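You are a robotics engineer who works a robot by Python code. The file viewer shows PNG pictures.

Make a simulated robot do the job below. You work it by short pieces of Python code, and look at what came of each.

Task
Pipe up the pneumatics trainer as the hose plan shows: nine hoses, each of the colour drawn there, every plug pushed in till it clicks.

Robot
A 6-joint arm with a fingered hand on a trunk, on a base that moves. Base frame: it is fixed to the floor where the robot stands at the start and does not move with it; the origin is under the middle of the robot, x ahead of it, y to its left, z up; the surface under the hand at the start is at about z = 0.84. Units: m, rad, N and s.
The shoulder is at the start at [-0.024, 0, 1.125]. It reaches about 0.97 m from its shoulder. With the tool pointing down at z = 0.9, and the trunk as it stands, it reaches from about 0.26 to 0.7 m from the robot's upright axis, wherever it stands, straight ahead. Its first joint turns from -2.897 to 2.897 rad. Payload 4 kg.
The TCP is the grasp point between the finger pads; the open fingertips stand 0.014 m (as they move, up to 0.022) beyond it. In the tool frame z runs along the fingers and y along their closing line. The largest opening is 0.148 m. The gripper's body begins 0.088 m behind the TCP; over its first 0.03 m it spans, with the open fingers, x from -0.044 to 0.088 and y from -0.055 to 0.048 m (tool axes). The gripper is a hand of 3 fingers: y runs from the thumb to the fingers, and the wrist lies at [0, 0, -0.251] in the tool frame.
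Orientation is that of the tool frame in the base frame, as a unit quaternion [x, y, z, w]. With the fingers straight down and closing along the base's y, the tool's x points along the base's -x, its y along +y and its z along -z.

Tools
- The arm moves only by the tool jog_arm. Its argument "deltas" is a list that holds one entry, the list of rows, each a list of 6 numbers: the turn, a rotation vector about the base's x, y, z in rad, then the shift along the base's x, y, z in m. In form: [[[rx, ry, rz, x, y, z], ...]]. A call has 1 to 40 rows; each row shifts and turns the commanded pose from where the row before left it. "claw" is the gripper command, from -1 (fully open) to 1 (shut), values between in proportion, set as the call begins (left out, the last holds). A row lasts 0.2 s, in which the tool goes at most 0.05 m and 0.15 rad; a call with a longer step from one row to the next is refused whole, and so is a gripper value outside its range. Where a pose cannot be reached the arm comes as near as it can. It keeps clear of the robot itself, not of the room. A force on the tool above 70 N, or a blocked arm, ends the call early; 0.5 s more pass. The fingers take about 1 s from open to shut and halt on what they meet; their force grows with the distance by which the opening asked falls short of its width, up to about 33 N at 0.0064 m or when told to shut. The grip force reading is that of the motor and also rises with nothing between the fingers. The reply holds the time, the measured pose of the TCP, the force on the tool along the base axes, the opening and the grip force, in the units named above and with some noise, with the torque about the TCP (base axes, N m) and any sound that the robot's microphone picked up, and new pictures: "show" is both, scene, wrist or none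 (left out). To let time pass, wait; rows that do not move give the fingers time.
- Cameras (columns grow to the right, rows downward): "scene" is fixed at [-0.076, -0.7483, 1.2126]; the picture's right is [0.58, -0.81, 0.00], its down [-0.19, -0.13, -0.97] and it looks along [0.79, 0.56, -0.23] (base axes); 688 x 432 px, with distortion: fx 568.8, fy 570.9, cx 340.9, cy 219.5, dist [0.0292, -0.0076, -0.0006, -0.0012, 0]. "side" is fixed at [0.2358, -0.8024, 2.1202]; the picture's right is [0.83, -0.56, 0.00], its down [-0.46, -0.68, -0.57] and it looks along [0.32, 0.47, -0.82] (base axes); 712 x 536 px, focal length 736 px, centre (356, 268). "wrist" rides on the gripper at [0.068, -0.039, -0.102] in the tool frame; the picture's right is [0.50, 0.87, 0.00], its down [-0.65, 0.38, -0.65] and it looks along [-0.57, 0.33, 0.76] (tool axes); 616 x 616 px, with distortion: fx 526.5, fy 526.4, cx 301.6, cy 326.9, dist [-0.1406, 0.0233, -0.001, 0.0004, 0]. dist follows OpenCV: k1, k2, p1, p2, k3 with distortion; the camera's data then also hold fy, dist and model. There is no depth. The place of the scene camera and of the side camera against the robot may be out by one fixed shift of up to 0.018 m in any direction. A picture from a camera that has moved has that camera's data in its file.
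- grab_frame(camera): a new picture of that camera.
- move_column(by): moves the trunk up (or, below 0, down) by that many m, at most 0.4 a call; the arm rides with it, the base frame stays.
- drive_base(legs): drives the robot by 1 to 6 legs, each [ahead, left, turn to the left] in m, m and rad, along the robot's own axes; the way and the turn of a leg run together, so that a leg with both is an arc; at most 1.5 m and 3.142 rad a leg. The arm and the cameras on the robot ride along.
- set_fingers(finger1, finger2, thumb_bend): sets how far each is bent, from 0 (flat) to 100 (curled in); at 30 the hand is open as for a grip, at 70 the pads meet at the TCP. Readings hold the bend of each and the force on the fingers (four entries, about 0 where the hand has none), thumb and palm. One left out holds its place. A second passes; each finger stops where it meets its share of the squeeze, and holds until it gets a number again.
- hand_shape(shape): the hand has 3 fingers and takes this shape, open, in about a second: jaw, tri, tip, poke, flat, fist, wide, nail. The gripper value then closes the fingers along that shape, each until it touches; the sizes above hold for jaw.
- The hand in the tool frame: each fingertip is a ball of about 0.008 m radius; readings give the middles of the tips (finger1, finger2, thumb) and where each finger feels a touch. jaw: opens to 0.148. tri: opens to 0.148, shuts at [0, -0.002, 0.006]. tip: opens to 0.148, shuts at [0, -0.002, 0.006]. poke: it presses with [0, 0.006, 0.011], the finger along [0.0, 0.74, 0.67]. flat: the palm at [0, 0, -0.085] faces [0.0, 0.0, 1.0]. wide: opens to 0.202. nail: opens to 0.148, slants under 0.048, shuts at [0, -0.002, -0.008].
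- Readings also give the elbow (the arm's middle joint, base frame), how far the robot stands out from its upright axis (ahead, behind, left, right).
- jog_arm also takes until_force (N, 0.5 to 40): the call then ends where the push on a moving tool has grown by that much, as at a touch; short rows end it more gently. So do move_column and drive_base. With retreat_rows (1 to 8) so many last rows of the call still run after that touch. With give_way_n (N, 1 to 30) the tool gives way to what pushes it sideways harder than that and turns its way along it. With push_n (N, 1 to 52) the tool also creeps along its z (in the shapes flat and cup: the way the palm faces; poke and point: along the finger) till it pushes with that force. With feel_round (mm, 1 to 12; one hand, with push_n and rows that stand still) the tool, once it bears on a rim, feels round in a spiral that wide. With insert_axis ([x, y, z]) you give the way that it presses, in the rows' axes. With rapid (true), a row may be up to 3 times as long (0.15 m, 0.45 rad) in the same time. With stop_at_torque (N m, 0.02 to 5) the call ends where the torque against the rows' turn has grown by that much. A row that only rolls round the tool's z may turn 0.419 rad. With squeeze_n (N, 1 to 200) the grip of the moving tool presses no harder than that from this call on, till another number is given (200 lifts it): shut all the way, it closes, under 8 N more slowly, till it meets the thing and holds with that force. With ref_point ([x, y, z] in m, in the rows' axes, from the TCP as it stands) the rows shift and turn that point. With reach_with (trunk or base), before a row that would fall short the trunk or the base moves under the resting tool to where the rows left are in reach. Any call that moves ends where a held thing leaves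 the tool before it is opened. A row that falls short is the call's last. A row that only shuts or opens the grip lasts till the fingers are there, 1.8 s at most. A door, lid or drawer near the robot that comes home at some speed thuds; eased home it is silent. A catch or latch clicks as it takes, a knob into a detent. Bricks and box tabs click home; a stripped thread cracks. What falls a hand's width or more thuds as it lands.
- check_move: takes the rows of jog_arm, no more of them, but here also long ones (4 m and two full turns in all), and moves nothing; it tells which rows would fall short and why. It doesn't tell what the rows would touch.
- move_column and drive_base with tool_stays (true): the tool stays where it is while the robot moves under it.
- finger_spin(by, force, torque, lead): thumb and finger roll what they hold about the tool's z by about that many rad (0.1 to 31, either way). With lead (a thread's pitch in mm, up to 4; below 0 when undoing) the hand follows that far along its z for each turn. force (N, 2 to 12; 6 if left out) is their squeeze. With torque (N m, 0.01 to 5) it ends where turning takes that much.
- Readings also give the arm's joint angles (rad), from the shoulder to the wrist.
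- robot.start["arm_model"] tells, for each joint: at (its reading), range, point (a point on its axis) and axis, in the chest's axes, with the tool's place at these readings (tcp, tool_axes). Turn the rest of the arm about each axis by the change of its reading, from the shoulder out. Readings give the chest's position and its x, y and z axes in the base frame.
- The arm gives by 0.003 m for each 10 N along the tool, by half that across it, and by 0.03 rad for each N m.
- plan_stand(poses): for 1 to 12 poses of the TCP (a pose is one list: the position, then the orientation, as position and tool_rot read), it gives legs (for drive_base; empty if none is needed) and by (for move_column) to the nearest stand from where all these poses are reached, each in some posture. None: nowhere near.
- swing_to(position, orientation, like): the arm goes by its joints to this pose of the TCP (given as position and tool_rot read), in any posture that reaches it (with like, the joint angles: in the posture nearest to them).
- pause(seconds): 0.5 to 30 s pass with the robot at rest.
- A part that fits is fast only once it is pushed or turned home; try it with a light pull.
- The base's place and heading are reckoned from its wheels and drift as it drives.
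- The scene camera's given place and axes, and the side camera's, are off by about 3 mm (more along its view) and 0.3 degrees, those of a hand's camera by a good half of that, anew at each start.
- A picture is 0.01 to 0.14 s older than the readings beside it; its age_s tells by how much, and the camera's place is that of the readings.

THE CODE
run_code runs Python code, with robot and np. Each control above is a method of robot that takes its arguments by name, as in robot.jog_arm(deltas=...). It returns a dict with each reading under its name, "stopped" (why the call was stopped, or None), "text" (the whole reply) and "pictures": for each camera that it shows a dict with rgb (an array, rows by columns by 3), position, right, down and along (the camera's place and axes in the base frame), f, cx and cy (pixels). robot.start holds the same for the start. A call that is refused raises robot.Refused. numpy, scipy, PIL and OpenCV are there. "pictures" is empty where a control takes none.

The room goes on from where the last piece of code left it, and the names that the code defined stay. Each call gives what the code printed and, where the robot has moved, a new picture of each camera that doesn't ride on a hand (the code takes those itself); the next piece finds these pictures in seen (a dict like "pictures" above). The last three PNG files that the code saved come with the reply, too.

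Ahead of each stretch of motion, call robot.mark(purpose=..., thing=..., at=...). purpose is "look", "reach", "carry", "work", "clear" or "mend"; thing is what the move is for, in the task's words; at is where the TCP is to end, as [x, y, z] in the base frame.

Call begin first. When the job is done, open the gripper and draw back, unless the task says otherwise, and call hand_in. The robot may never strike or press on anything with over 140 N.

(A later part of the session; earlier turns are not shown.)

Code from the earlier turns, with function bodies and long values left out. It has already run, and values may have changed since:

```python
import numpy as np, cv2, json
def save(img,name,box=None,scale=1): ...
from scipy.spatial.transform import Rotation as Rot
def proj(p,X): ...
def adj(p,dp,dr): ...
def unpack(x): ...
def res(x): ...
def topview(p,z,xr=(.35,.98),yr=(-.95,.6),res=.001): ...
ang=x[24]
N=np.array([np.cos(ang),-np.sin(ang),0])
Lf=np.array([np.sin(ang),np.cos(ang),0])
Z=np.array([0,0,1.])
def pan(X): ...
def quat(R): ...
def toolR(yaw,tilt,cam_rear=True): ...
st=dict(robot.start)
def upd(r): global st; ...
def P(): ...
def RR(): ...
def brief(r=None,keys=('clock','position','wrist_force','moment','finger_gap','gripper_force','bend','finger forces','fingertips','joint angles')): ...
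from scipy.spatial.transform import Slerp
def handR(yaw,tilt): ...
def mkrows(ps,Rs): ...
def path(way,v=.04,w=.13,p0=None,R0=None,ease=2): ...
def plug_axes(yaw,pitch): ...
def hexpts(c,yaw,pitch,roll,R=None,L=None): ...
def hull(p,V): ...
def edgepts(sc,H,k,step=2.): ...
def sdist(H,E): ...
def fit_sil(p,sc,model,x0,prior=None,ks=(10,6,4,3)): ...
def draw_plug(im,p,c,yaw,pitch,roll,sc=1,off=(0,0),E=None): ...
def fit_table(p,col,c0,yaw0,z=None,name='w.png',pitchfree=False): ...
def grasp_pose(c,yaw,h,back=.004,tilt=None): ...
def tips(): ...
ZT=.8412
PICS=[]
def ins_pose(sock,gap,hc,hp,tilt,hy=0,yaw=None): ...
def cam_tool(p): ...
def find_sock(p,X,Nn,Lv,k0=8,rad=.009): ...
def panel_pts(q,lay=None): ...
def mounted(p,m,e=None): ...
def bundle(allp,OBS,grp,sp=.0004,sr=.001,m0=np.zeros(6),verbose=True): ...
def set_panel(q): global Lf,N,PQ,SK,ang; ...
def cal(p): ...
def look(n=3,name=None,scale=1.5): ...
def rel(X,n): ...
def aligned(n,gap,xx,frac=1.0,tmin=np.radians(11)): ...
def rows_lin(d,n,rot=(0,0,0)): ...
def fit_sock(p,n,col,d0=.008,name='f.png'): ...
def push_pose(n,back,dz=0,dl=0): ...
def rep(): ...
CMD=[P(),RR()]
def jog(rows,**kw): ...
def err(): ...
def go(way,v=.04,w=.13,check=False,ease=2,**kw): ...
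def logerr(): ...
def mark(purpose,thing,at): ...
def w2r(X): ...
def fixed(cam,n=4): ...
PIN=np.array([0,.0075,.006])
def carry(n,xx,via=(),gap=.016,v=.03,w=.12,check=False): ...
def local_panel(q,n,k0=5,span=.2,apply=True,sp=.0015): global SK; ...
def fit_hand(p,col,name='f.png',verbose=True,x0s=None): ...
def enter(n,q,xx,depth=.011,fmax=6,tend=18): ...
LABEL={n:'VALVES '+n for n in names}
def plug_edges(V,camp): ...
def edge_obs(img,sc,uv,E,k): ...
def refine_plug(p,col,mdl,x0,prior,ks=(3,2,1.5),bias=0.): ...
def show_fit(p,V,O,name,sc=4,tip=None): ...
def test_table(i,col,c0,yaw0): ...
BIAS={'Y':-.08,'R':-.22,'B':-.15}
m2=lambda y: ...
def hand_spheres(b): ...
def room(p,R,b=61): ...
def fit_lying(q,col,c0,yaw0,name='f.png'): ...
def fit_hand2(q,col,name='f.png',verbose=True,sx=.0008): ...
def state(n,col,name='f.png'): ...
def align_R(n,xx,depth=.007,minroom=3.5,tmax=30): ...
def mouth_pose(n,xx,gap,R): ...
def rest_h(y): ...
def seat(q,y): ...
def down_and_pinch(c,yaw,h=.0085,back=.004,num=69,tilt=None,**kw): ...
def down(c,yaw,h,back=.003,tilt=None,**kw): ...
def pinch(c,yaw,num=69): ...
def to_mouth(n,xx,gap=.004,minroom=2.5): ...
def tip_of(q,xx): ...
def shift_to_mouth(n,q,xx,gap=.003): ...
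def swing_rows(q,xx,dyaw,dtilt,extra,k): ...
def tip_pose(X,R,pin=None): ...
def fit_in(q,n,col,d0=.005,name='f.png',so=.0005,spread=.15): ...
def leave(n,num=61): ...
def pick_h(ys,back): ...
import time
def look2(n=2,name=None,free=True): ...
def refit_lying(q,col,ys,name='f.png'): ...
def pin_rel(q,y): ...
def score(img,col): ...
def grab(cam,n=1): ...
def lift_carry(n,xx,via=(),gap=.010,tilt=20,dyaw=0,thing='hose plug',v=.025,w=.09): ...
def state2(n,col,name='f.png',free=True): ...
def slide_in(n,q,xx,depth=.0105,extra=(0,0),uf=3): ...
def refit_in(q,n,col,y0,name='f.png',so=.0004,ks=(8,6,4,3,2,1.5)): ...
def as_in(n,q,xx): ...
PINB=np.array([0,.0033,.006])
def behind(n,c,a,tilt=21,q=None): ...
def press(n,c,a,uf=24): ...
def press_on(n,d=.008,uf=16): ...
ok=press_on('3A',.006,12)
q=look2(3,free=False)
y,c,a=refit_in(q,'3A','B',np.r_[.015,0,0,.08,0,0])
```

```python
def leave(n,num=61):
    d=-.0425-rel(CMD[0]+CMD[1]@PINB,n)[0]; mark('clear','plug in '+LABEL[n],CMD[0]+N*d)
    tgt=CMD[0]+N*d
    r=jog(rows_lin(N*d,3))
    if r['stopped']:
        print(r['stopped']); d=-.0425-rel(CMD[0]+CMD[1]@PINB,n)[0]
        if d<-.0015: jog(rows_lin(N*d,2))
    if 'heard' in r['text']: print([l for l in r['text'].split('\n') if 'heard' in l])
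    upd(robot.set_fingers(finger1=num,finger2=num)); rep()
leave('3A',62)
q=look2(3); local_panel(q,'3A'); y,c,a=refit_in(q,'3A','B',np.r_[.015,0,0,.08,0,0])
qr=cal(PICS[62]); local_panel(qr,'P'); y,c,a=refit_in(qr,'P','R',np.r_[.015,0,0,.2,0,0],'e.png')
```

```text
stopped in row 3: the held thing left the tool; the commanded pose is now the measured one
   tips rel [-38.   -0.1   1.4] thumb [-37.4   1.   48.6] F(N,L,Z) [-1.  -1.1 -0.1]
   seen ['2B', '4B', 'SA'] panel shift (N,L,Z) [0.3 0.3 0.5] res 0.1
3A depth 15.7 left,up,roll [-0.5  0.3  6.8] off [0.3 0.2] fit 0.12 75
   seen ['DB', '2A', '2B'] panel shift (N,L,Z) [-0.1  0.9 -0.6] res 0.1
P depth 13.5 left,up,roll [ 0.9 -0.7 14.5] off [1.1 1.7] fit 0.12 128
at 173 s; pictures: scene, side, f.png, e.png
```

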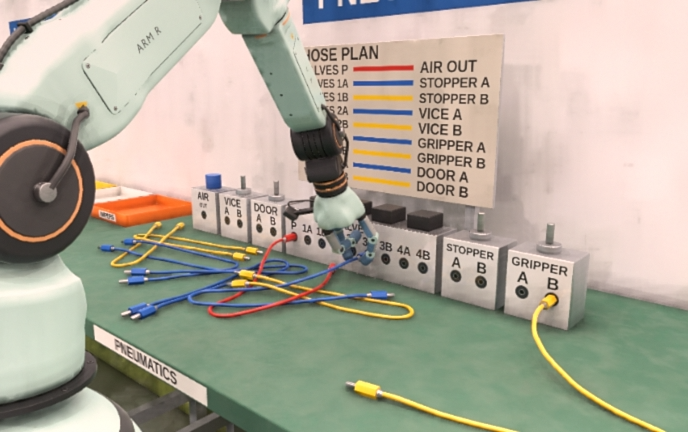

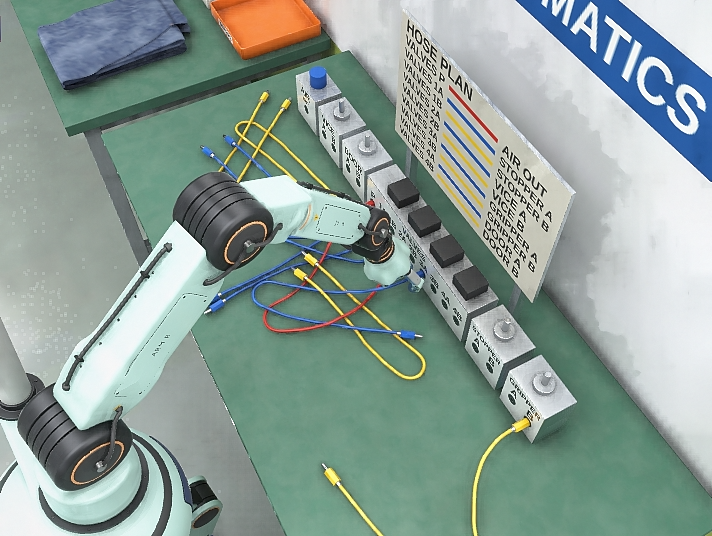

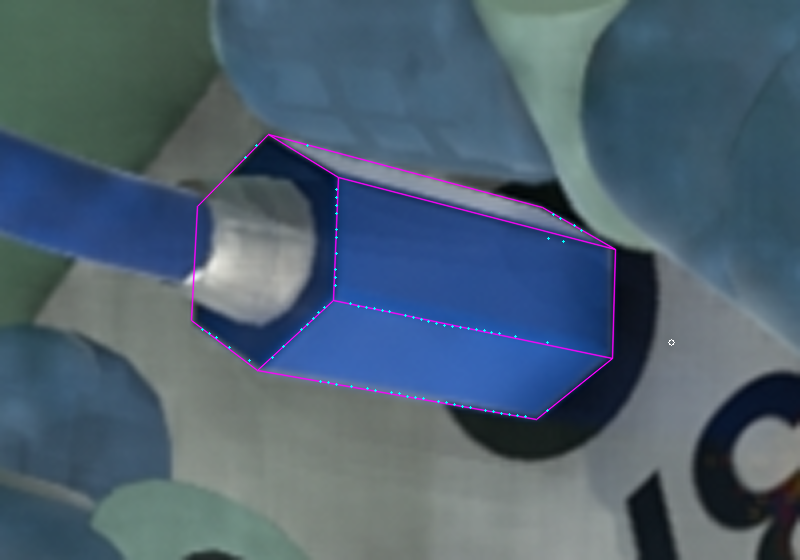

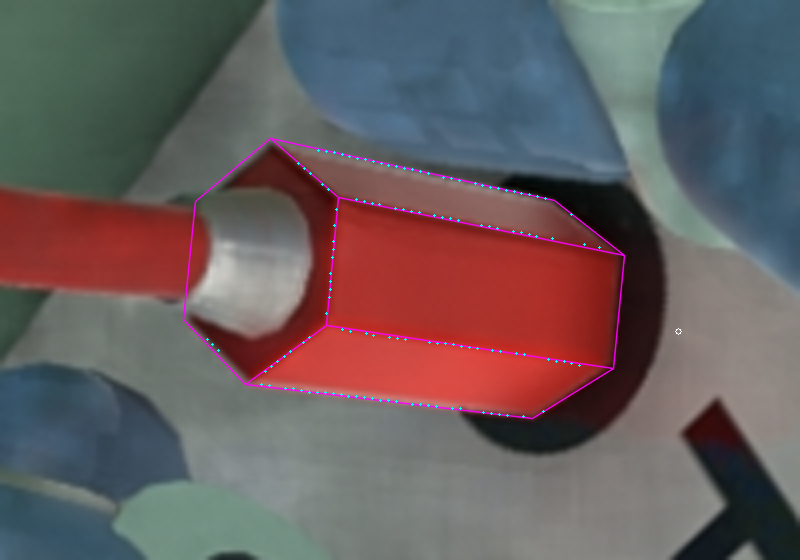

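```python
def tug(n,col,q,F=8):
    Rb=CMD[1]; pe=SK[n]-N*.0195+Z*.002-Rb@PIN+(CMD[0]-q['B'])*.5; print('room',room(pe,Rb,62))
    mark('work','light pull on plug in '+LABEL[n],pe)
    go([(pe,Rb)],v=.008,ease=1,until_force=4); rep()
    upd(robot.set_fingers(finger1=69,finger2=69)); brief(keys=('wrist_force','bend','finger forces','fingertips')); rep()
    r=jog(rows_lin(-N*.009,6),until_force=F); brief(keys=('wrist_force','bend','finger forces','fingertips')); rep()
    q2=look2(3,free=False); local_panel(q2,n); return refit_in(q2,n,col,np.r_[.014,0,0,.08,0,0])
local_panel(q,'3A'); y,c,a=tug('3A','B',q)
```

```text
seen ['2B', '4B', 'SA'] panel shift (N,L,Z) [0.3 0.3 0.5] res 0.1
room (np.float64(3.3), 15)
   tips rel [-17.4   0.2   2.5] thumb [-16.7   1.4  49.6] F(N,L,Z) [-0.2  0.8  0.5]
stopped: None | wrist_force: [4.3, -1.0, 2.2] | bend: [66.0, 66.0, 100.0] | finger forces: [11.6, 11.8, 0.0, 0.0, 0.0, 0.0] | fingertips: [[0.0124, 0.0043, 0.0079], [-0.0132, 0.0048, 0.0092], [0.0001, 0.0274, -0.0379]]
  >> ['mean force: [1.73, -0.47, 1.91]', 'touch: [[0.0065, 0.0041, 0.0096], [-0.0086, 0.0046, 0.011], -]']
   tips rel [-21.    0.2   0.1] thumb [-16.5   0.9  51.7] F(N,L,Z) [ 4.4 -0.5  2.2]
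stopped: None | wrist_force: [8.0, -2.3, 4.3] | bend: [67.0, 66.0, 100.0] | finger forces: [10.2, 10.5, 0.1, 0.1, 0.0, 0.0] | fingertips: [[0.0106, 0.0078, 0.0082], [-0.0121, 0.0084, 0.008], [0.0001, 0.0274, -0.0379]]
  >> ['touch: [[0.0067, 0.0075, 0.011], [-0.0072, 0.0071, 0.0107], -]', "joints allow a turn about the tool's z of: [2.443, -3.491]"]
   tips rel [-25.7   0.2   2.2] thumb [-24.5   1.3  52. ] F(N,L,Z) [ 8.2 -1.4  4.3]
   seen ['2B', '4B', 'SA'] panel shift (N,L,Z) [-0.4  0.8 -0.2] res 0.4
3A depth 16.2 left,up,roll [1.6 7.1 5.6] off [ 0.2 -0.2] fit 0.1 29
at 177 s; pictures: scene, side, f.png
```

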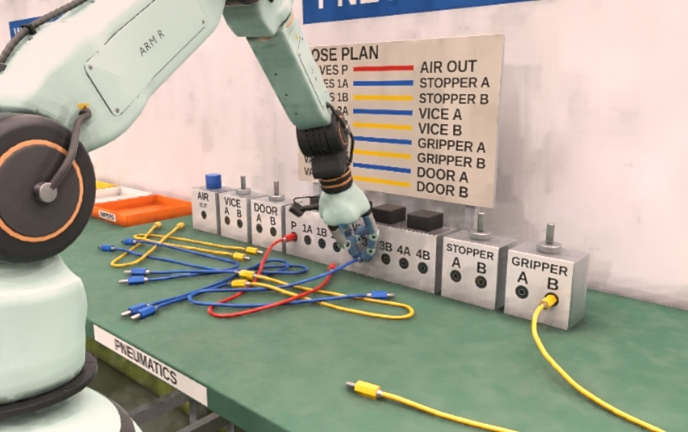

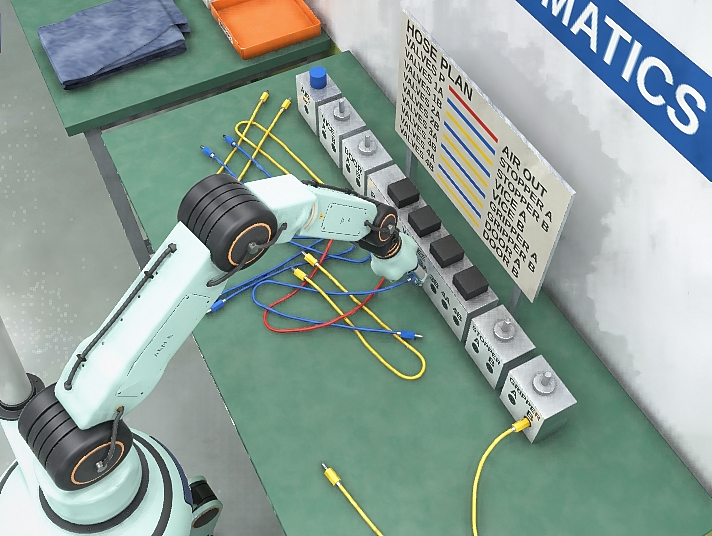

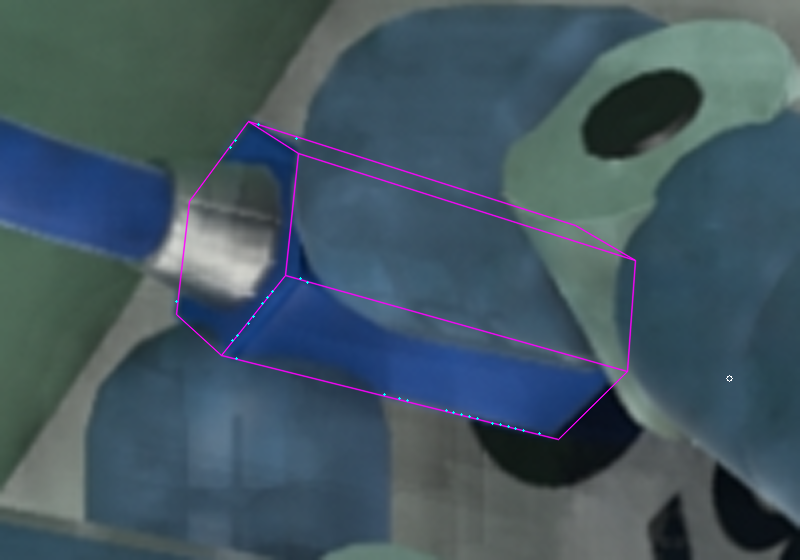

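```python
mark('clear','plug in '+LABEL['3A'],P())
upd(robot.set_fingers(finger1=61,finger2=61)); rep()
d=fixed('side'); save(topview(d,ZT+.007,(.38,.9),(-.6,.1),.0006),'d.png')
```

```text
tips rel [-23.9   0.4   4.3] thumb [-26.1   0.8  50.8] F(N,L,Z) [-0.   0.3 -0.7]
at 178 s; pictures: scene, side, d.png
```

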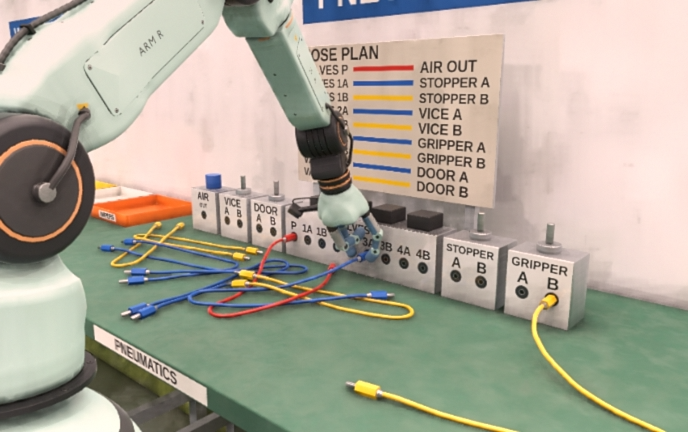

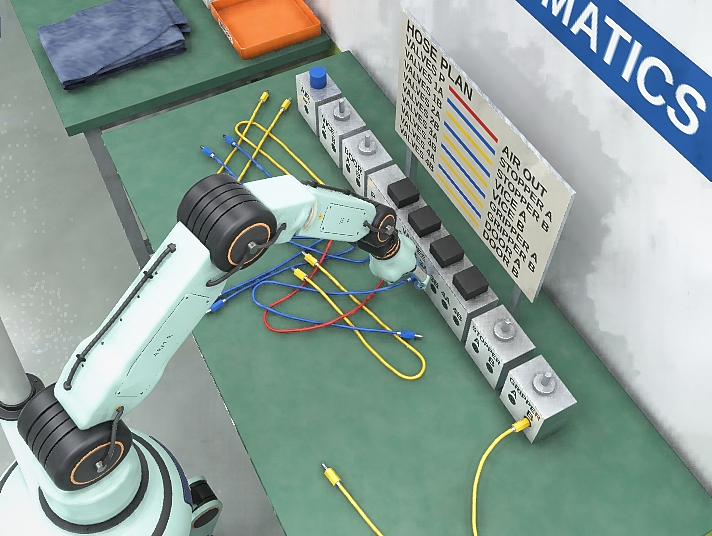

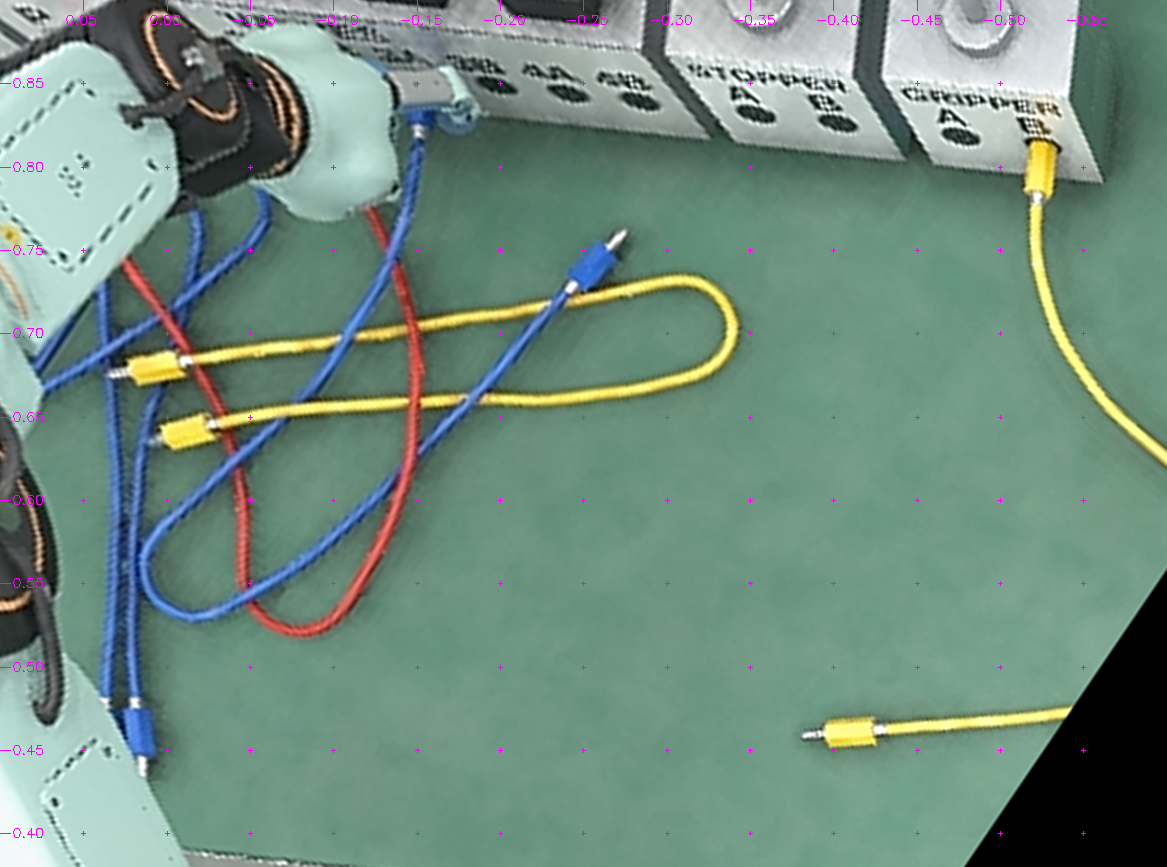

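```python
def hover(c0,yaw0,col,via=(),thing='hose plug',tilt=None,hh=.036,v=.04,w=.13,up=.03):
    g,Rg=grasp_pose(c0,yaw0,c0[2]+hh-.008,back=.010,tilt=tilt)
    sl=Slerp([0,1],Rot.from_matrix([CMD[1],Rg]))
    way=[(CMD[0]-N*.014+Z*up,CMD[1])] if up else []
    for p_,s_ in via: way.append((np.array(p_,float),sl(s_).as_matrix() if np.isscalar(s_) else s_))
    way.append((g,Rg)); rows=path(way,v,w,p0=CMD[0],R0=CMD[1])
    pp=CMD[0].copy(); Rr=CMD[1].copy(); rm=[]
    for w_ in rows: pp=pp+w_[3:]; Rr=Rot.from_rotvec(w_[:3]).as_matrix()@Rr; rm.append(room(pp,Rr,61)[0])
    t=robot.check_move(deltas=[rows[:40]])['text'].split('\n')[0]; print(len(rows),'rows, least room',min(rm),t)
    assert min(rm)>4 and 'every row is in reach' in t
    mark('reach',thing,g)
    for i in range(0,len(rows),40):
        r=jog(rows[i:i+40])
        if r['stopped']: break
    brief(keys=('clock','wrist_force','joint angles'))
    q=look2(3,'w.png'); y=fit_lying(q,col,c0,yaw0); return q,y
CMD[:]=[(P()+CMD[0])/2,CMD[1]] if False else CMD[:]
print(P()-CMD[0])
q,y=hover(np.array([.742,-.256,ZT+.009]),np.radians(-47),'B',via=[((.755,-.215,.91),.6)],thing='blue hose plug')
ys=seat(q,y)
```

```text
[-0.0023  0.001  -0.    ]
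9 rows, least room 14.8 every row is in reach
stopped: None | clock: 180.7 | wrist_force: [0.9, -0.2, 0.1] | joint angles: [-0.15, 0.63, 0.0, 1.78, -0.899, 0.511, 1.749]
  >> ["joints allow a turn about the tool's z of: [1.222, -4.712]"]
plug [ 0.7417 -0.2561  0.846 ] height 4.8 yaw,pitch,roll [-41.7  -4.4   0.9] fit 0.12 103
   seated [ 0.7412 -0.2526  0.8492] axis height 8.0
at 181 s; pictures: scene, side, w.png, f.png
```

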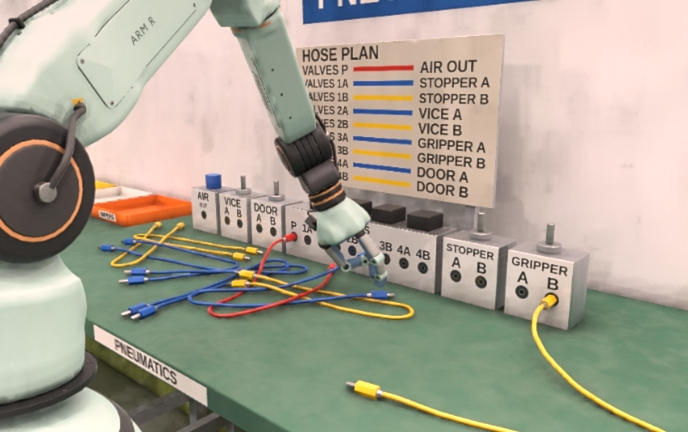

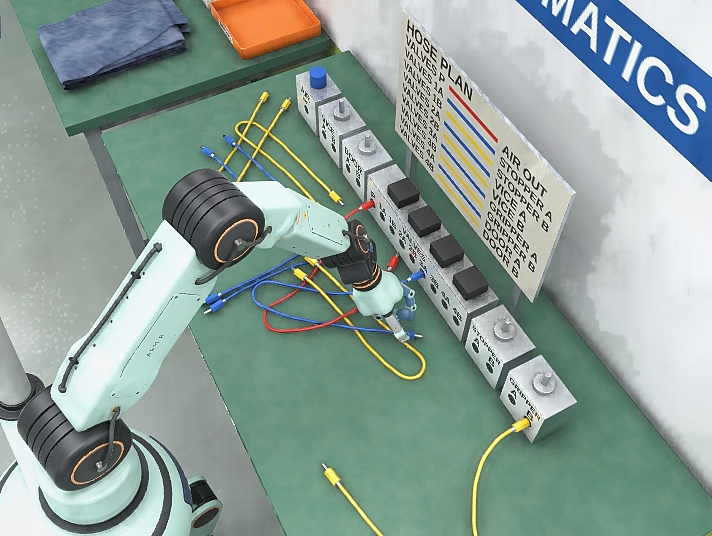

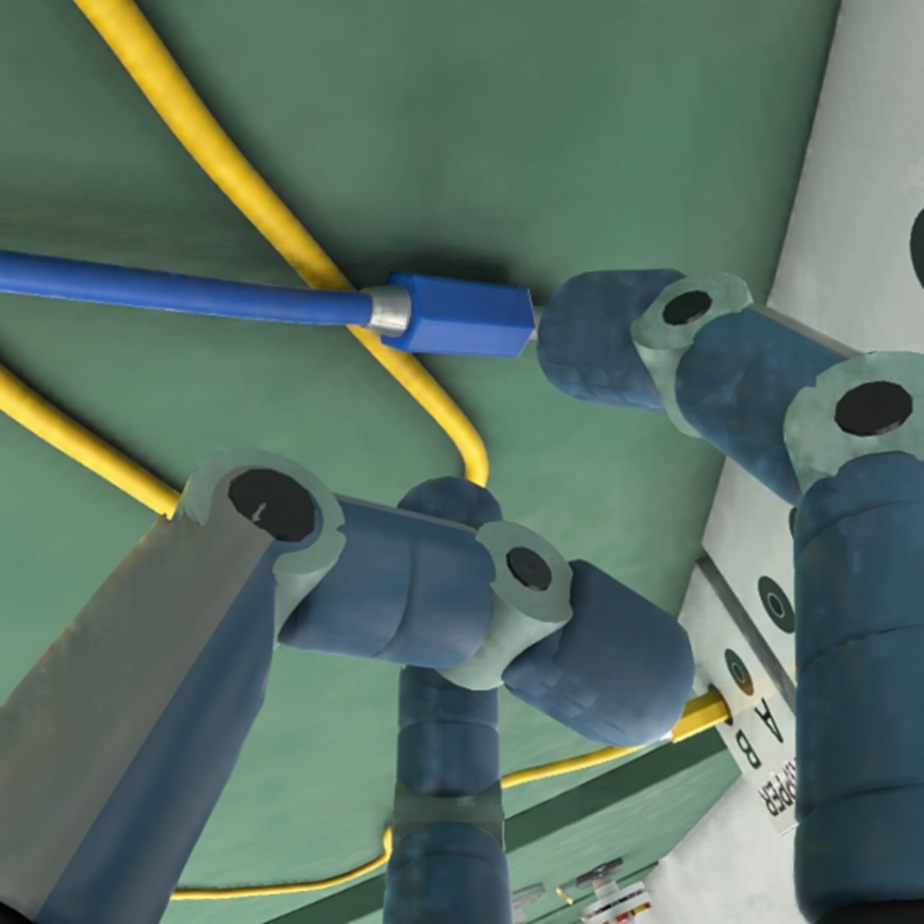

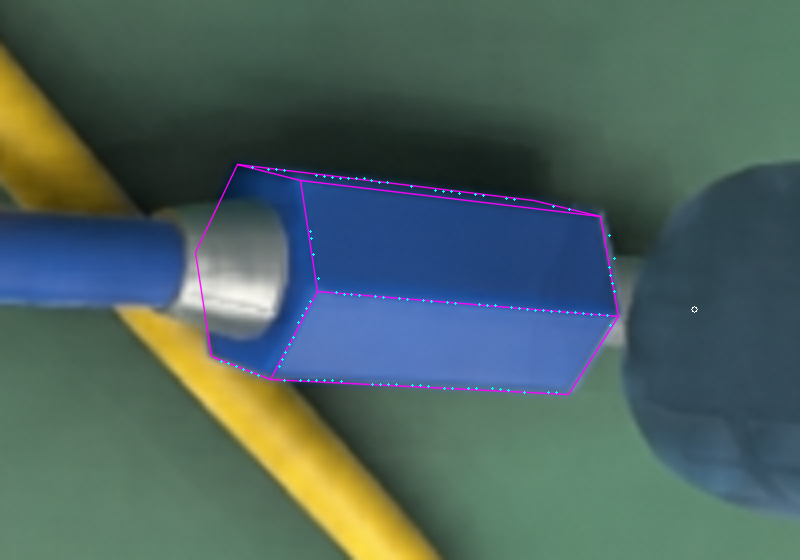

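```python
def descend(q,ys,col,back=.0055,tilt=None,dh=0,thing='hose plug',close=True):
    h=pick_h(ys,back)+dh; g,Rg=grasp_pose(ys[:3],ys[3],ZT+h,back,tilt); print('   h',round(h*1e3,1),'room',room(g,Rg,st['bend'][0]))
    mark('reach',thing,g)
    go([(g+(CMD[0]-q['B'])*.3,Rg)],v=.012,w=.08)
    q=look2(3); y2=refit_lying(q,col,ys); y2[:2]=(y2[:2]*.65+ys[:2]*.35); y2[3]=(y2[3]+ys[3])/2; r_,Ax=pin_rel(q,y2)
    e=np.array([-back,0,h])-r_
    if abs(e[2])>.0011 or abs(e[1])>.002 or abs(e[0])>.003:
        jog(rows_lin(e@Ax,1)+[[0]*6]); q=look2(3); y2=refit_lying(q,col,y2); r_,Ax=pin_rel(q,y2); e=np.array([-back,0,h])-r_
    if not close or abs(e[2])>.0014 or abs(e[1])>.003: print('not closing'); return q,y2,None
    pinch(y2[:3],y2[3]); q=look2(3,free=False); xx=fit_hand2(q,col)
    if xx is not None:
        a=plug_axes(np.pi/2+xx[3],xx[4])[0]; d=xx[:3]-np.array(st['fingertips'])[:2].mean(0); print('   grip along,below',round(d@a*1e3,1),round(np.linalg.norm(d-a*(d@a))*1e3,1))
    return q,y2,xx
q,y2,xx=descend(q,ys,'B',back=.0035,dh=.0005,thing='blue hose plug')
save(q['rgb'],'w.png',scale=1.5)
```

```text
h 11.8 room (np.float64(55.0), 7)
   refit [ 741.9 -253.7  849.2] free z off -6.0 [-38.6  -1.2  -1.9] fit 0.09 92
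   pinch point (along,left,height) [-5.6  1.  12. ]
stopped: None | clock: 183.4 | wrist_force: [1.1, -2.1, 7.5] | bend: [69.0, 65.0, 100.0] | finger forces: [6.2, 4.5, 0.0, 0.1, 0.1, 0.1] | fingertips: [[0.0091, 0.0039, 0.0081], [-0.0129, 0.0071, 0.0091], [0.0005, 0.0277, -0.0382]]
  >> ['mean force: [-0.28, -1.64, 4.34]', 'touch: [[0.0051, 0.0049, 0.0127], [-0.0086, 0.0059, 0.0109], -]']
   shut tips rel plug [[-7.1, 10.0, 11.2], [-4.4, -12.1, 11.8]]
in hand: centre [-0.002   0.0077  0.0142] rel tips [-0.1  2.2  5.6] yaw,pitch,roll [-7.3 23.5  4.1] fit 0.09 29 sd [0.5 0.2 0.8 0.7 0.7 0.6]
   grip along,below 4.2 4.3
at 183 s; pictures: scene, side, f.png, w.png
```

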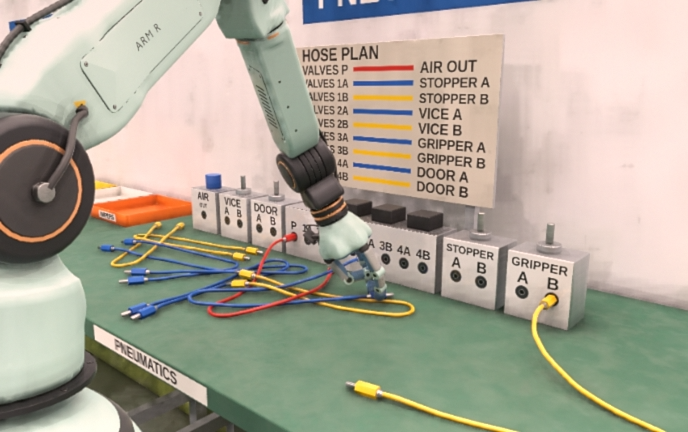

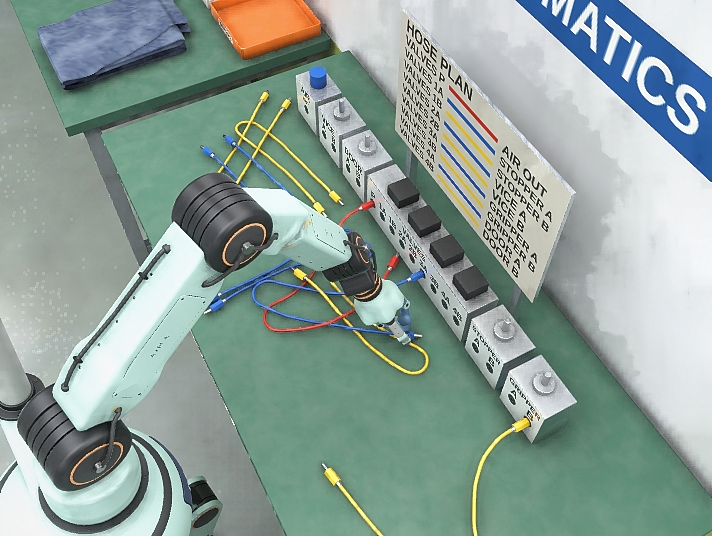

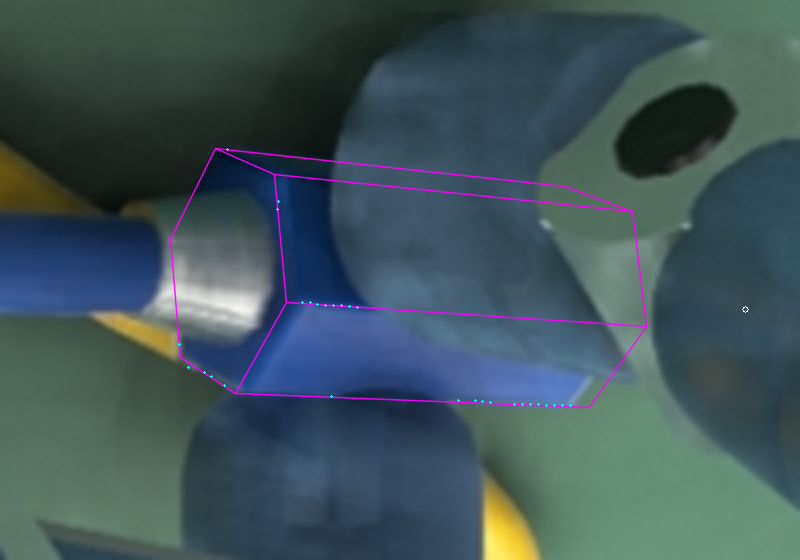

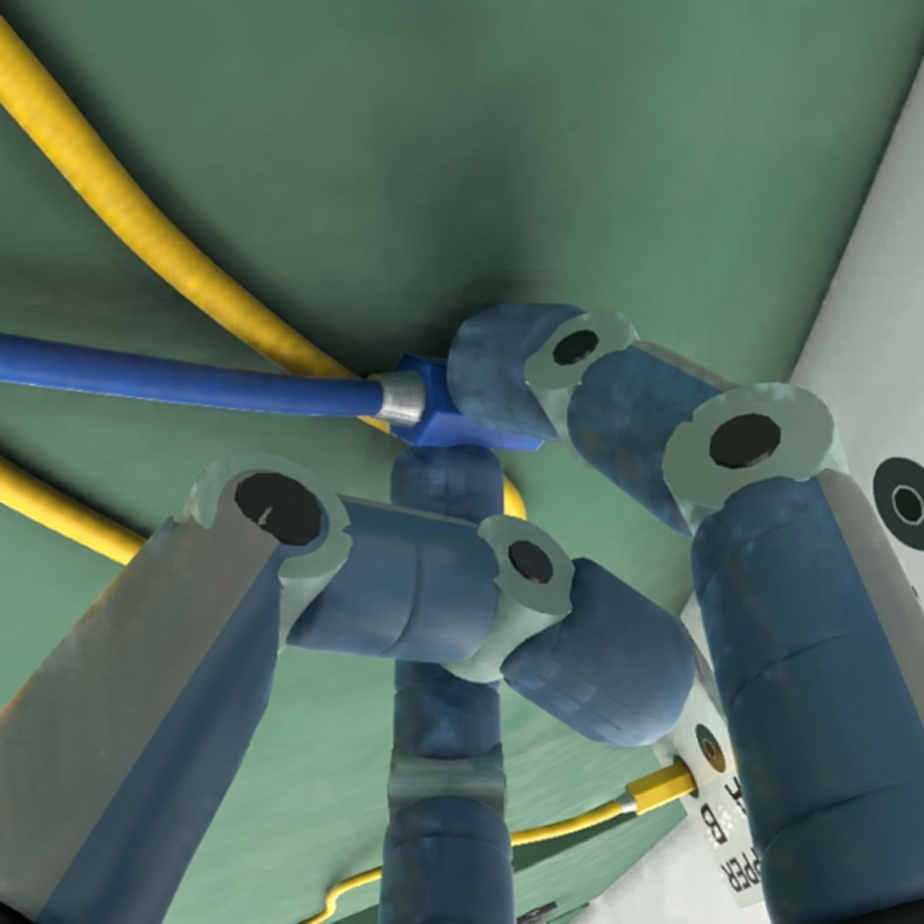

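```python
def edge_obs(img,sc,uv,E,k):
    cen=uv.mean(0); d=np.arange(-k-3,k+3.01,.25); Q=[]
    for i,j,sil in E:
        A,B=uv[i],uv[j]; l=np.linalg.norm(B-A)
        if l<7: continue
        t=(B-A)/l; n=np.array([t[1],-t[0]])
        if n@((A+B)/2-cen)<0: n=-n
        for s in np.arange(2.5,l-2.,2.): Q.append((i,j,sil,*(A+t*s),*n,*t))
    if not Q: return np.zeros((0,6))
    Q=np.array(Q,float); xs=Q[:,3:4]+Q[:,5:6]*d; ys=Q[:,4:5]+Q[:,6:7]*d; f32=lambda a:a.astype(np.float32)
    smp=lambda im,o: cv2.remap(im,f32(xs+Q[:,7:8]*o),f32(ys+Q[:,8:9]*o),cv2.INTER_LINEAR,borderMode=cv2.BORDER_REPLICATE)
    pr=(smp(img,-1)+smp(img,0)+smp(img,1))/3; ps=smp(f32(sc),0)
    G=np.linalg.norm(pr[:,8:]-pr[:,:-8],axis=2); lum=np.linalg.norm(pr[:,4:-4],axis=2); dd=d[4:-4]; w=np.exp(-.5*(dd/(1.2*k))**2)*(np.abs(dd)<=k)
    idx=np.arange(len(dd))+4; inn=ps[:,np.clip(idx-12,0,len(d)-1)]; outn=ps[:,np.clip(idx+12,0,len(d)-1)]; out=[]
    for r in range(len(Q)):
        sil=Q[r,2]>0; g=G[r]; okm=(inn[r]>.5)&((outn[r]<.45) if sil else (outn[r]>.5)); m=np.argmax(g*w*okm)
        th=min(25,max(9,.15*lum[r,m])) if sil else min(7,max(3.5,.045*lum[r,m]))
        if not okm[m] or g[m]<th or m<4 or m>len(g)-5 or g[m]<g[m-1] or g[m]<g[m+1]: continue
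        lo,hi=m-4,m+5; ww=np.clip(g[lo:hi]-.75*g[m],0,None); e=dd[lo:hi]@ww/ww.sum()
        out.append((Q[r,0],Q[r,1],Q[r,3]+Q[r,5]*e,Q[r,4]+Q[r,6]*e,1 if sil else .6,1 if sil else 0))
    return np.array(out).reshape(-1,6)
def region_cost(q,col,V):
    """pixels of plug colour outside the outline near it, and plain background inside it"""
    sc=score(q['rgb'],col); uv=proj(q,V); m=np.zeros(sc.shape,np.uint8); cv2.fillConvexPoly(m,(cv2.convexHull(uv.astype(np.float32))*16).astype(np.int32),1,shift=4)
    a=V[:6].mean(0)-V[6:].mean(0); a/=np.linalg.norm(a); hs=np.zeros_like(m); u=proj(q,[V[6:].mean(0)-a*.005,V[6:].mean(0)-a*.03]).astype(int); cv2.line(hs,tuple(u[0]),tuple(u[1]),1,46)
    ring=(cv2.dilate(m,np.ones((21,21),np.uint8))>0)&(cv2.dilate(m,np.ones((3,3),np.uint8))==0)&(hs==0)
    return int(((sc>.6)&ring).sum()),int(((sc>.6)&(m>0)).sum())
def best_fit(q,col,mdl,inits,prior,ks=(8,5,3,2,1.5),pen=None):
    best=None
    for y0 in inits:
        r=refine_plug(q,col,mdl,y0,prior,ks=ks,bias=BIAS[col])
        if r[3] is None: continue
        o,i_=region_cost(q,col,mdl(r[0])); s_=len(r[1])/(1+r[2]*2)-o/12-(pen(r[0]) if pen else 0)
        if best is None or s_>best[0]: best=(s_,r,o)
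    return best
def fit_hand3(q,col,name='f.png',x0=None):
    Rt,T=q['Rt'],q['T']; ft=np.array(q['st']['fingertips']); mid=(ft[0]+ft[1])/2
    mdl=lambda y: T+hexpts(y[:3],np.pi/2+y[3],y[4],y[5])@Rt.T; inits=[] if x0 is None else [np.array(x0)]
    for dy,dz in ((0,.006),(.004,.005),(.004,.008),(.008,.008)):
        for ya,pi_ in ((0,.42),(0,.25),(-.2,.3),(.2,.3),(-.3,.1),(.3,.1),(0,.05)):
            inits.append(np.r_[mid+[0,dy,dz],ya,pi_,0])
    b=best_fit(q,col,mdl,inits,lambda y:np.tile((y[0]-mid[0]+.0002)/.0008*.4/3,9),pen=lambda y:3*((y[0]-mid[0])/.001)**2)
    if b is None: print('no plug in hand'); save(q['rgb'],name); return None
    y,O,md,sd=b[1]; y[5]=(y[5]+np.pi/6)%(np.pi/3)-np.pi/6
    print('in hand: centre',(y[:3]*1e3).round(1),'rel tips',((y[:3]-mid)*1000).round(1),'yaw,pitch,roll',np.degrees(y[3:]).round(1),'fit',round(md,2),len(O),'out',b[2],'sd',(sd*[1e3,1e3,1e3,57,57,57]).round(1))
    show_fit(q,mdl(y),O,name); return y
def fit_lying2(q,col,c0,yaw0,name='f.png'):
    y=fit_lying(q,col,c0,yaw0,name=None) if np.isscalar(yaw0) else None
    if y is None: return None
    mdl=lambda y: hexpts(y[:3],y[3],y[4],y[5]); inits=[y]; v=y[:3]-q['position']
    for h_ in (.007,.009,.012):
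        for dya,dp in ((0,0),(.06,0),(-.06,0),(0,-.08),(0,.08)):
            inits.append(np.r_[y[:3]+v*((ZT+h_-y[2])/v[2]),y[3]+dya,y[4]+dp,y[5]])
    b=best_fit(q,col,mdl,inits,lambda y:[(y[2]-ZT-.008)/.01],ks=(5,3,2,1.5)); y,O,md,sd=b[1]
    print('plug',y[:3],'height',round((y[2]-ZT)*1000,1),'yaw,pitch,roll',np.degrees(y[3:]).round(1),'fit',round(md,2),len(O),'out',b[2]); show_fit(q,mdl(y),O,name); return y
t_=time.time(); xx=fit_hand3(q,'B'); print(time.time()-t_)
qh=cal(PICS[-3]); yy=fit_lying2(qh,'B',ys[:3],ys[3],'e.png')
qh=cal(PICS[-2]); yy=fit_lying2(qh,'B',ys[:3],ys[3],'g.png')
```

```text
in hand: centre [-2.2  7.2 14. ] rel tips [-0.3  1.7  5.4] yaw,pitch,roll [-3.5 27.6  2.1] fit 0.12 46 out 95 sd [0.3 0.2 0.5 0.3 0.3 0.6]
22.692312479019165
plug [ 0.7415 -0.257   0.8467] height 5.5 yaw,pitch,roll [-40.8  -3.3   1.1] fit 0.11 109
plug [ 0.7413 -0.257   0.8466] height 5.4 yaw,pitch,roll [-41.6  -4.3   0.9] fit 0.12 109 out 0
plug [ 0.7411 -0.2537  0.848 ] height 6.8 yaw,pitch,roll [-40.4  -2.9   1.7] fit 0.11 96
plug [ 0.7411 -0.254   0.8478] height 6.6 yaw,pitch,roll [-40.4  -2.7   1.6] fit 0.11 103 out 0
at 183 s; pictures: f.png, e.png, g.png
```

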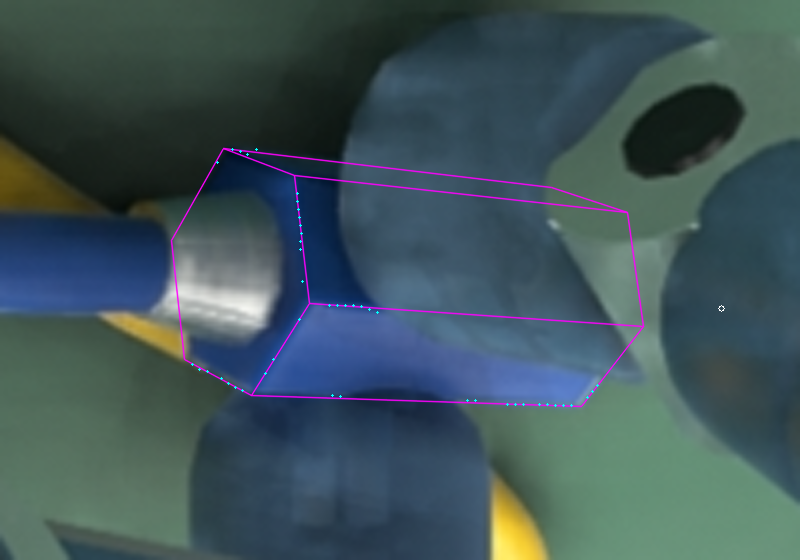

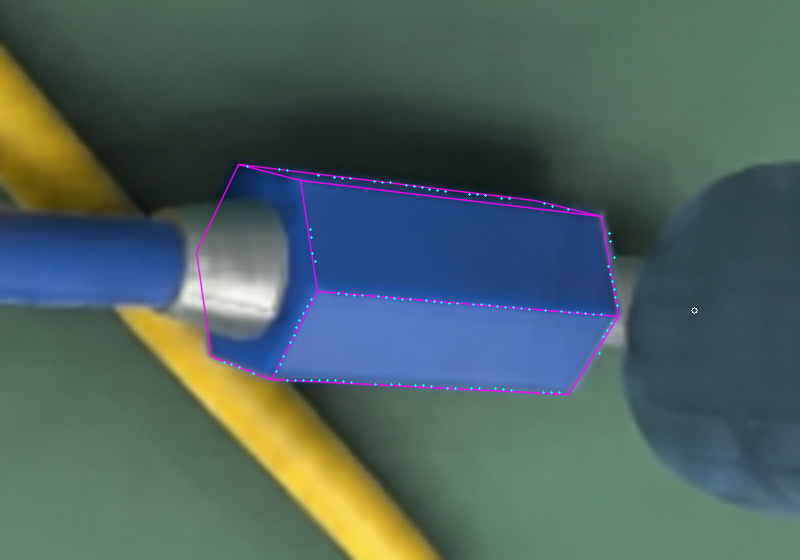

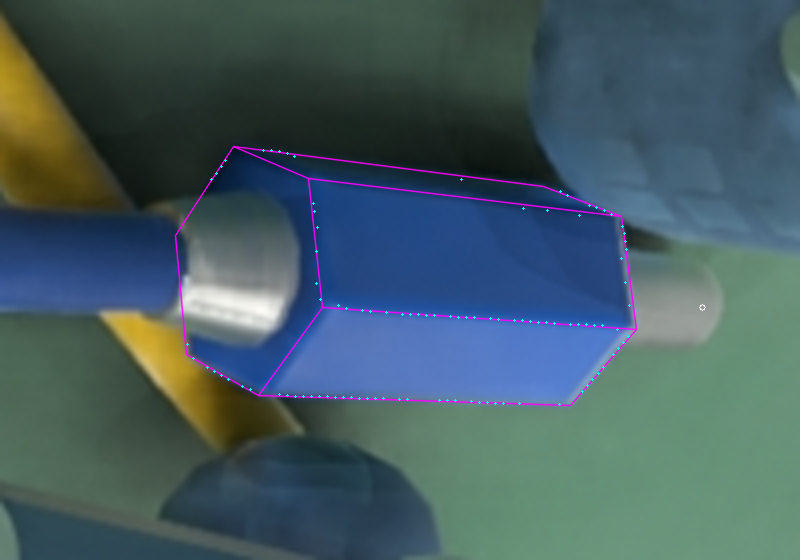

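```python
BIAS['B']=-.28
fit_hand2_old=fit_hand2
def fit_hand2(q,col,name='f.png',**k): return fit_hand3(q,col,name)
mark('carry','blue hose plug to '+LABEL['GA'],SK['GA']-N*.045)
jog([[0,0,0,0,0,z] for z in (.001,.001,.0015,.002,.003)]); brief(keys=('clock','wrist_force','bend','finger forces','fingertips'))
q=look2(3); xx=fit_hand3(q,'B',x0=xx)
```

```text
stopped: None | clock: 184.7 | wrist_force: [-0.1, 0.1, 0.9] | bend: [69.0, 66.0, 100.0] | finger forces: [6.1, 5.7, 0.0, 0.0, 0.1, 0.1] | fingertips: [[0.0091, 0.0025, 0.0063], [-0.0128, 0.0023, 0.0079], [0.0005, 0.0277, -0.0382]]
  >> ['touch: [[0.0043, 0.0039, 0.0118], [-0.0074, 0.0033, 0.0094], -]', "joints allow a turn about the tool's z of: [1.222, -4.712]"]
in hand: centre [-2.1  4.8 12.8] rel tips [-0.3  2.4  5.7] yaw,pitch,roll [ 6.6 25.4  8.1] fit 0.08 44 out 35 sd [0.3 0.2 0.5 0.2 0.3 0.5]
at 185 s; pictures: scene, side, f.png
```

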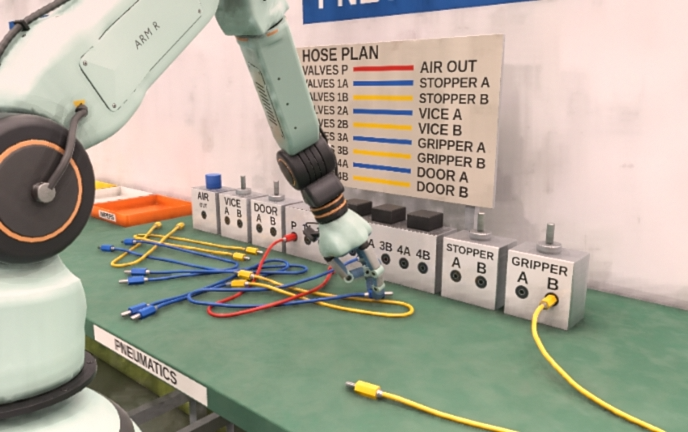

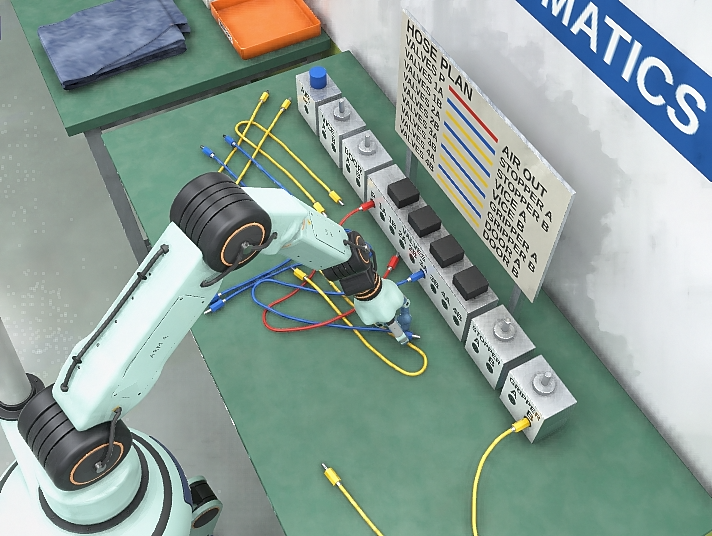

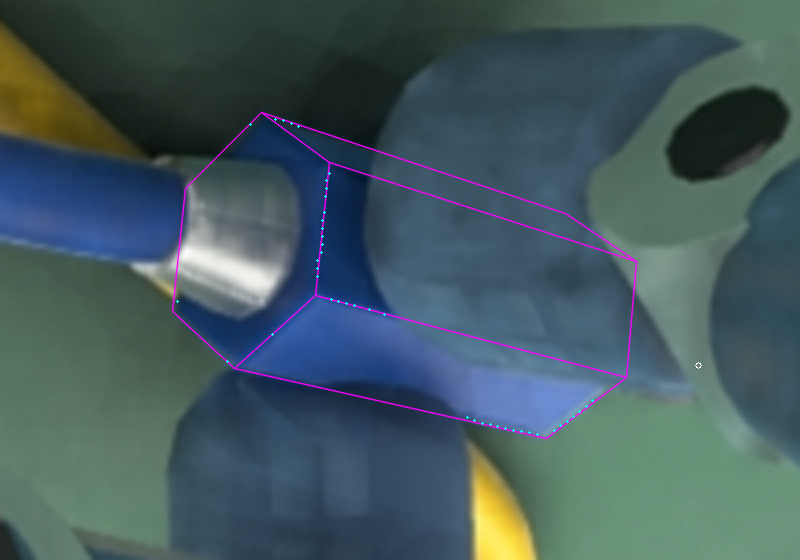

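```python
upd(robot.set_fingers(finger2=69)); brief(keys=('clock','wrist_force','bend','finger forces','fingertips'))
q=look2(3); xx=fit_hand3(q,'B',x0=xx)
```

```text
stopped: None | clock: 186.0 | wrist_force: [0.3, 0.2, -0.2] | bend: [69.0, 68.0, 100.0] | finger forces: [0.7, 0.3, 0.1, 0.1, 0.2, 0.0] | fingertips: [[0.0091, 0.0047, 0.0056], [-0.0088, 0.0056, 0.0077], [0.0005, 0.0277, -0.0382]]
  >> ['mean force: [0.25, -0.01, 0.58]', 'touch: [[0.0038, 0.0018, 0.011], [-0.003, 0.0024, 0.0103], -]']
in hand: centre [-0.   4.2 14.1] rel tips [-0.2 -1.   7.4] yaw,pitch,roll [  8.   12.4 -21.5] fit 0.15 23 out 15 sd [0.6 0.2 0.9 0.5 0.7 0.8]
at 187 s; pictures: scene, side, f.png
```

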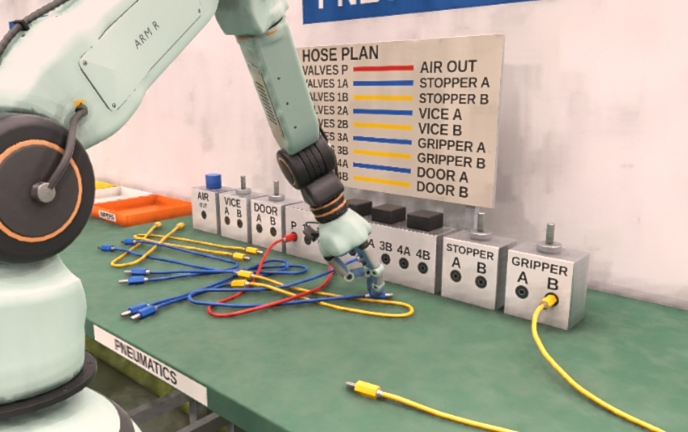

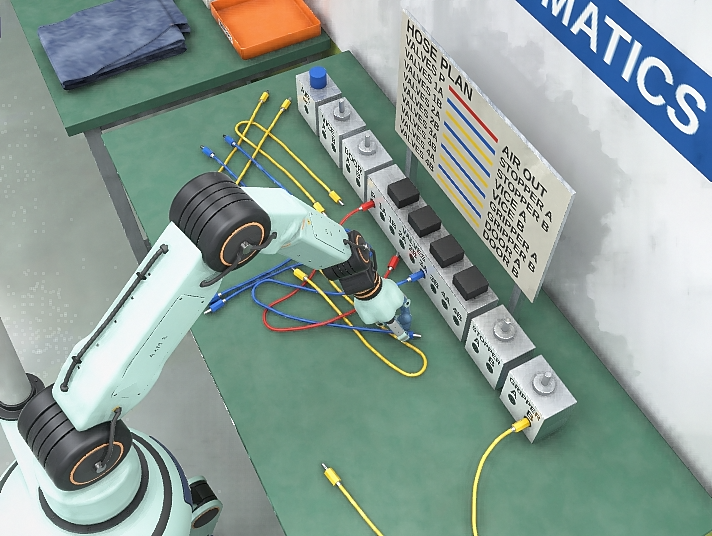

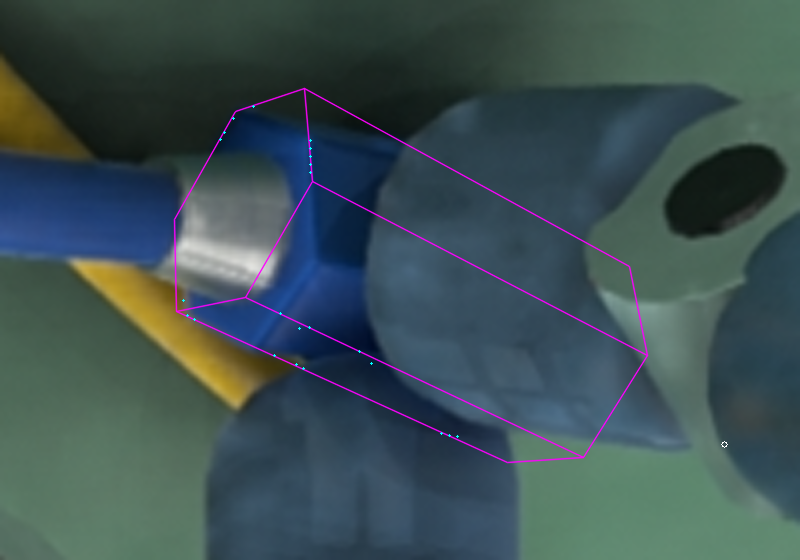

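```python
mark('mend','blue hose plug',P())
upd(robot.set_fingers(finger1=62,finger2=62))
q=look2(3,'w.png'); y=fit_lying2(q,'B',y2[:3],y2[3]); ys=seat(q,y); r_,Ax=pin_rel(q,ys)
```

```text
plug [ 0.7408 -0.2539  0.8475] height 6.3 yaw,pitch,roll [-40.6  -2.8   1. ] fit 0.09 86
plug [ 0.7404 -0.2518  0.849 ] height 7.8 yaw,pitch,roll [-41.1  -3.3   1.9] fit 0.12 95 out 0
   seated [ 0.7404 -0.2517  0.8491] axis height 7.9
   pinch point (along,left,height) [-3.5 -1.1 20.4]
at 188 s; pictures: scene, side, w.png, f.png
```

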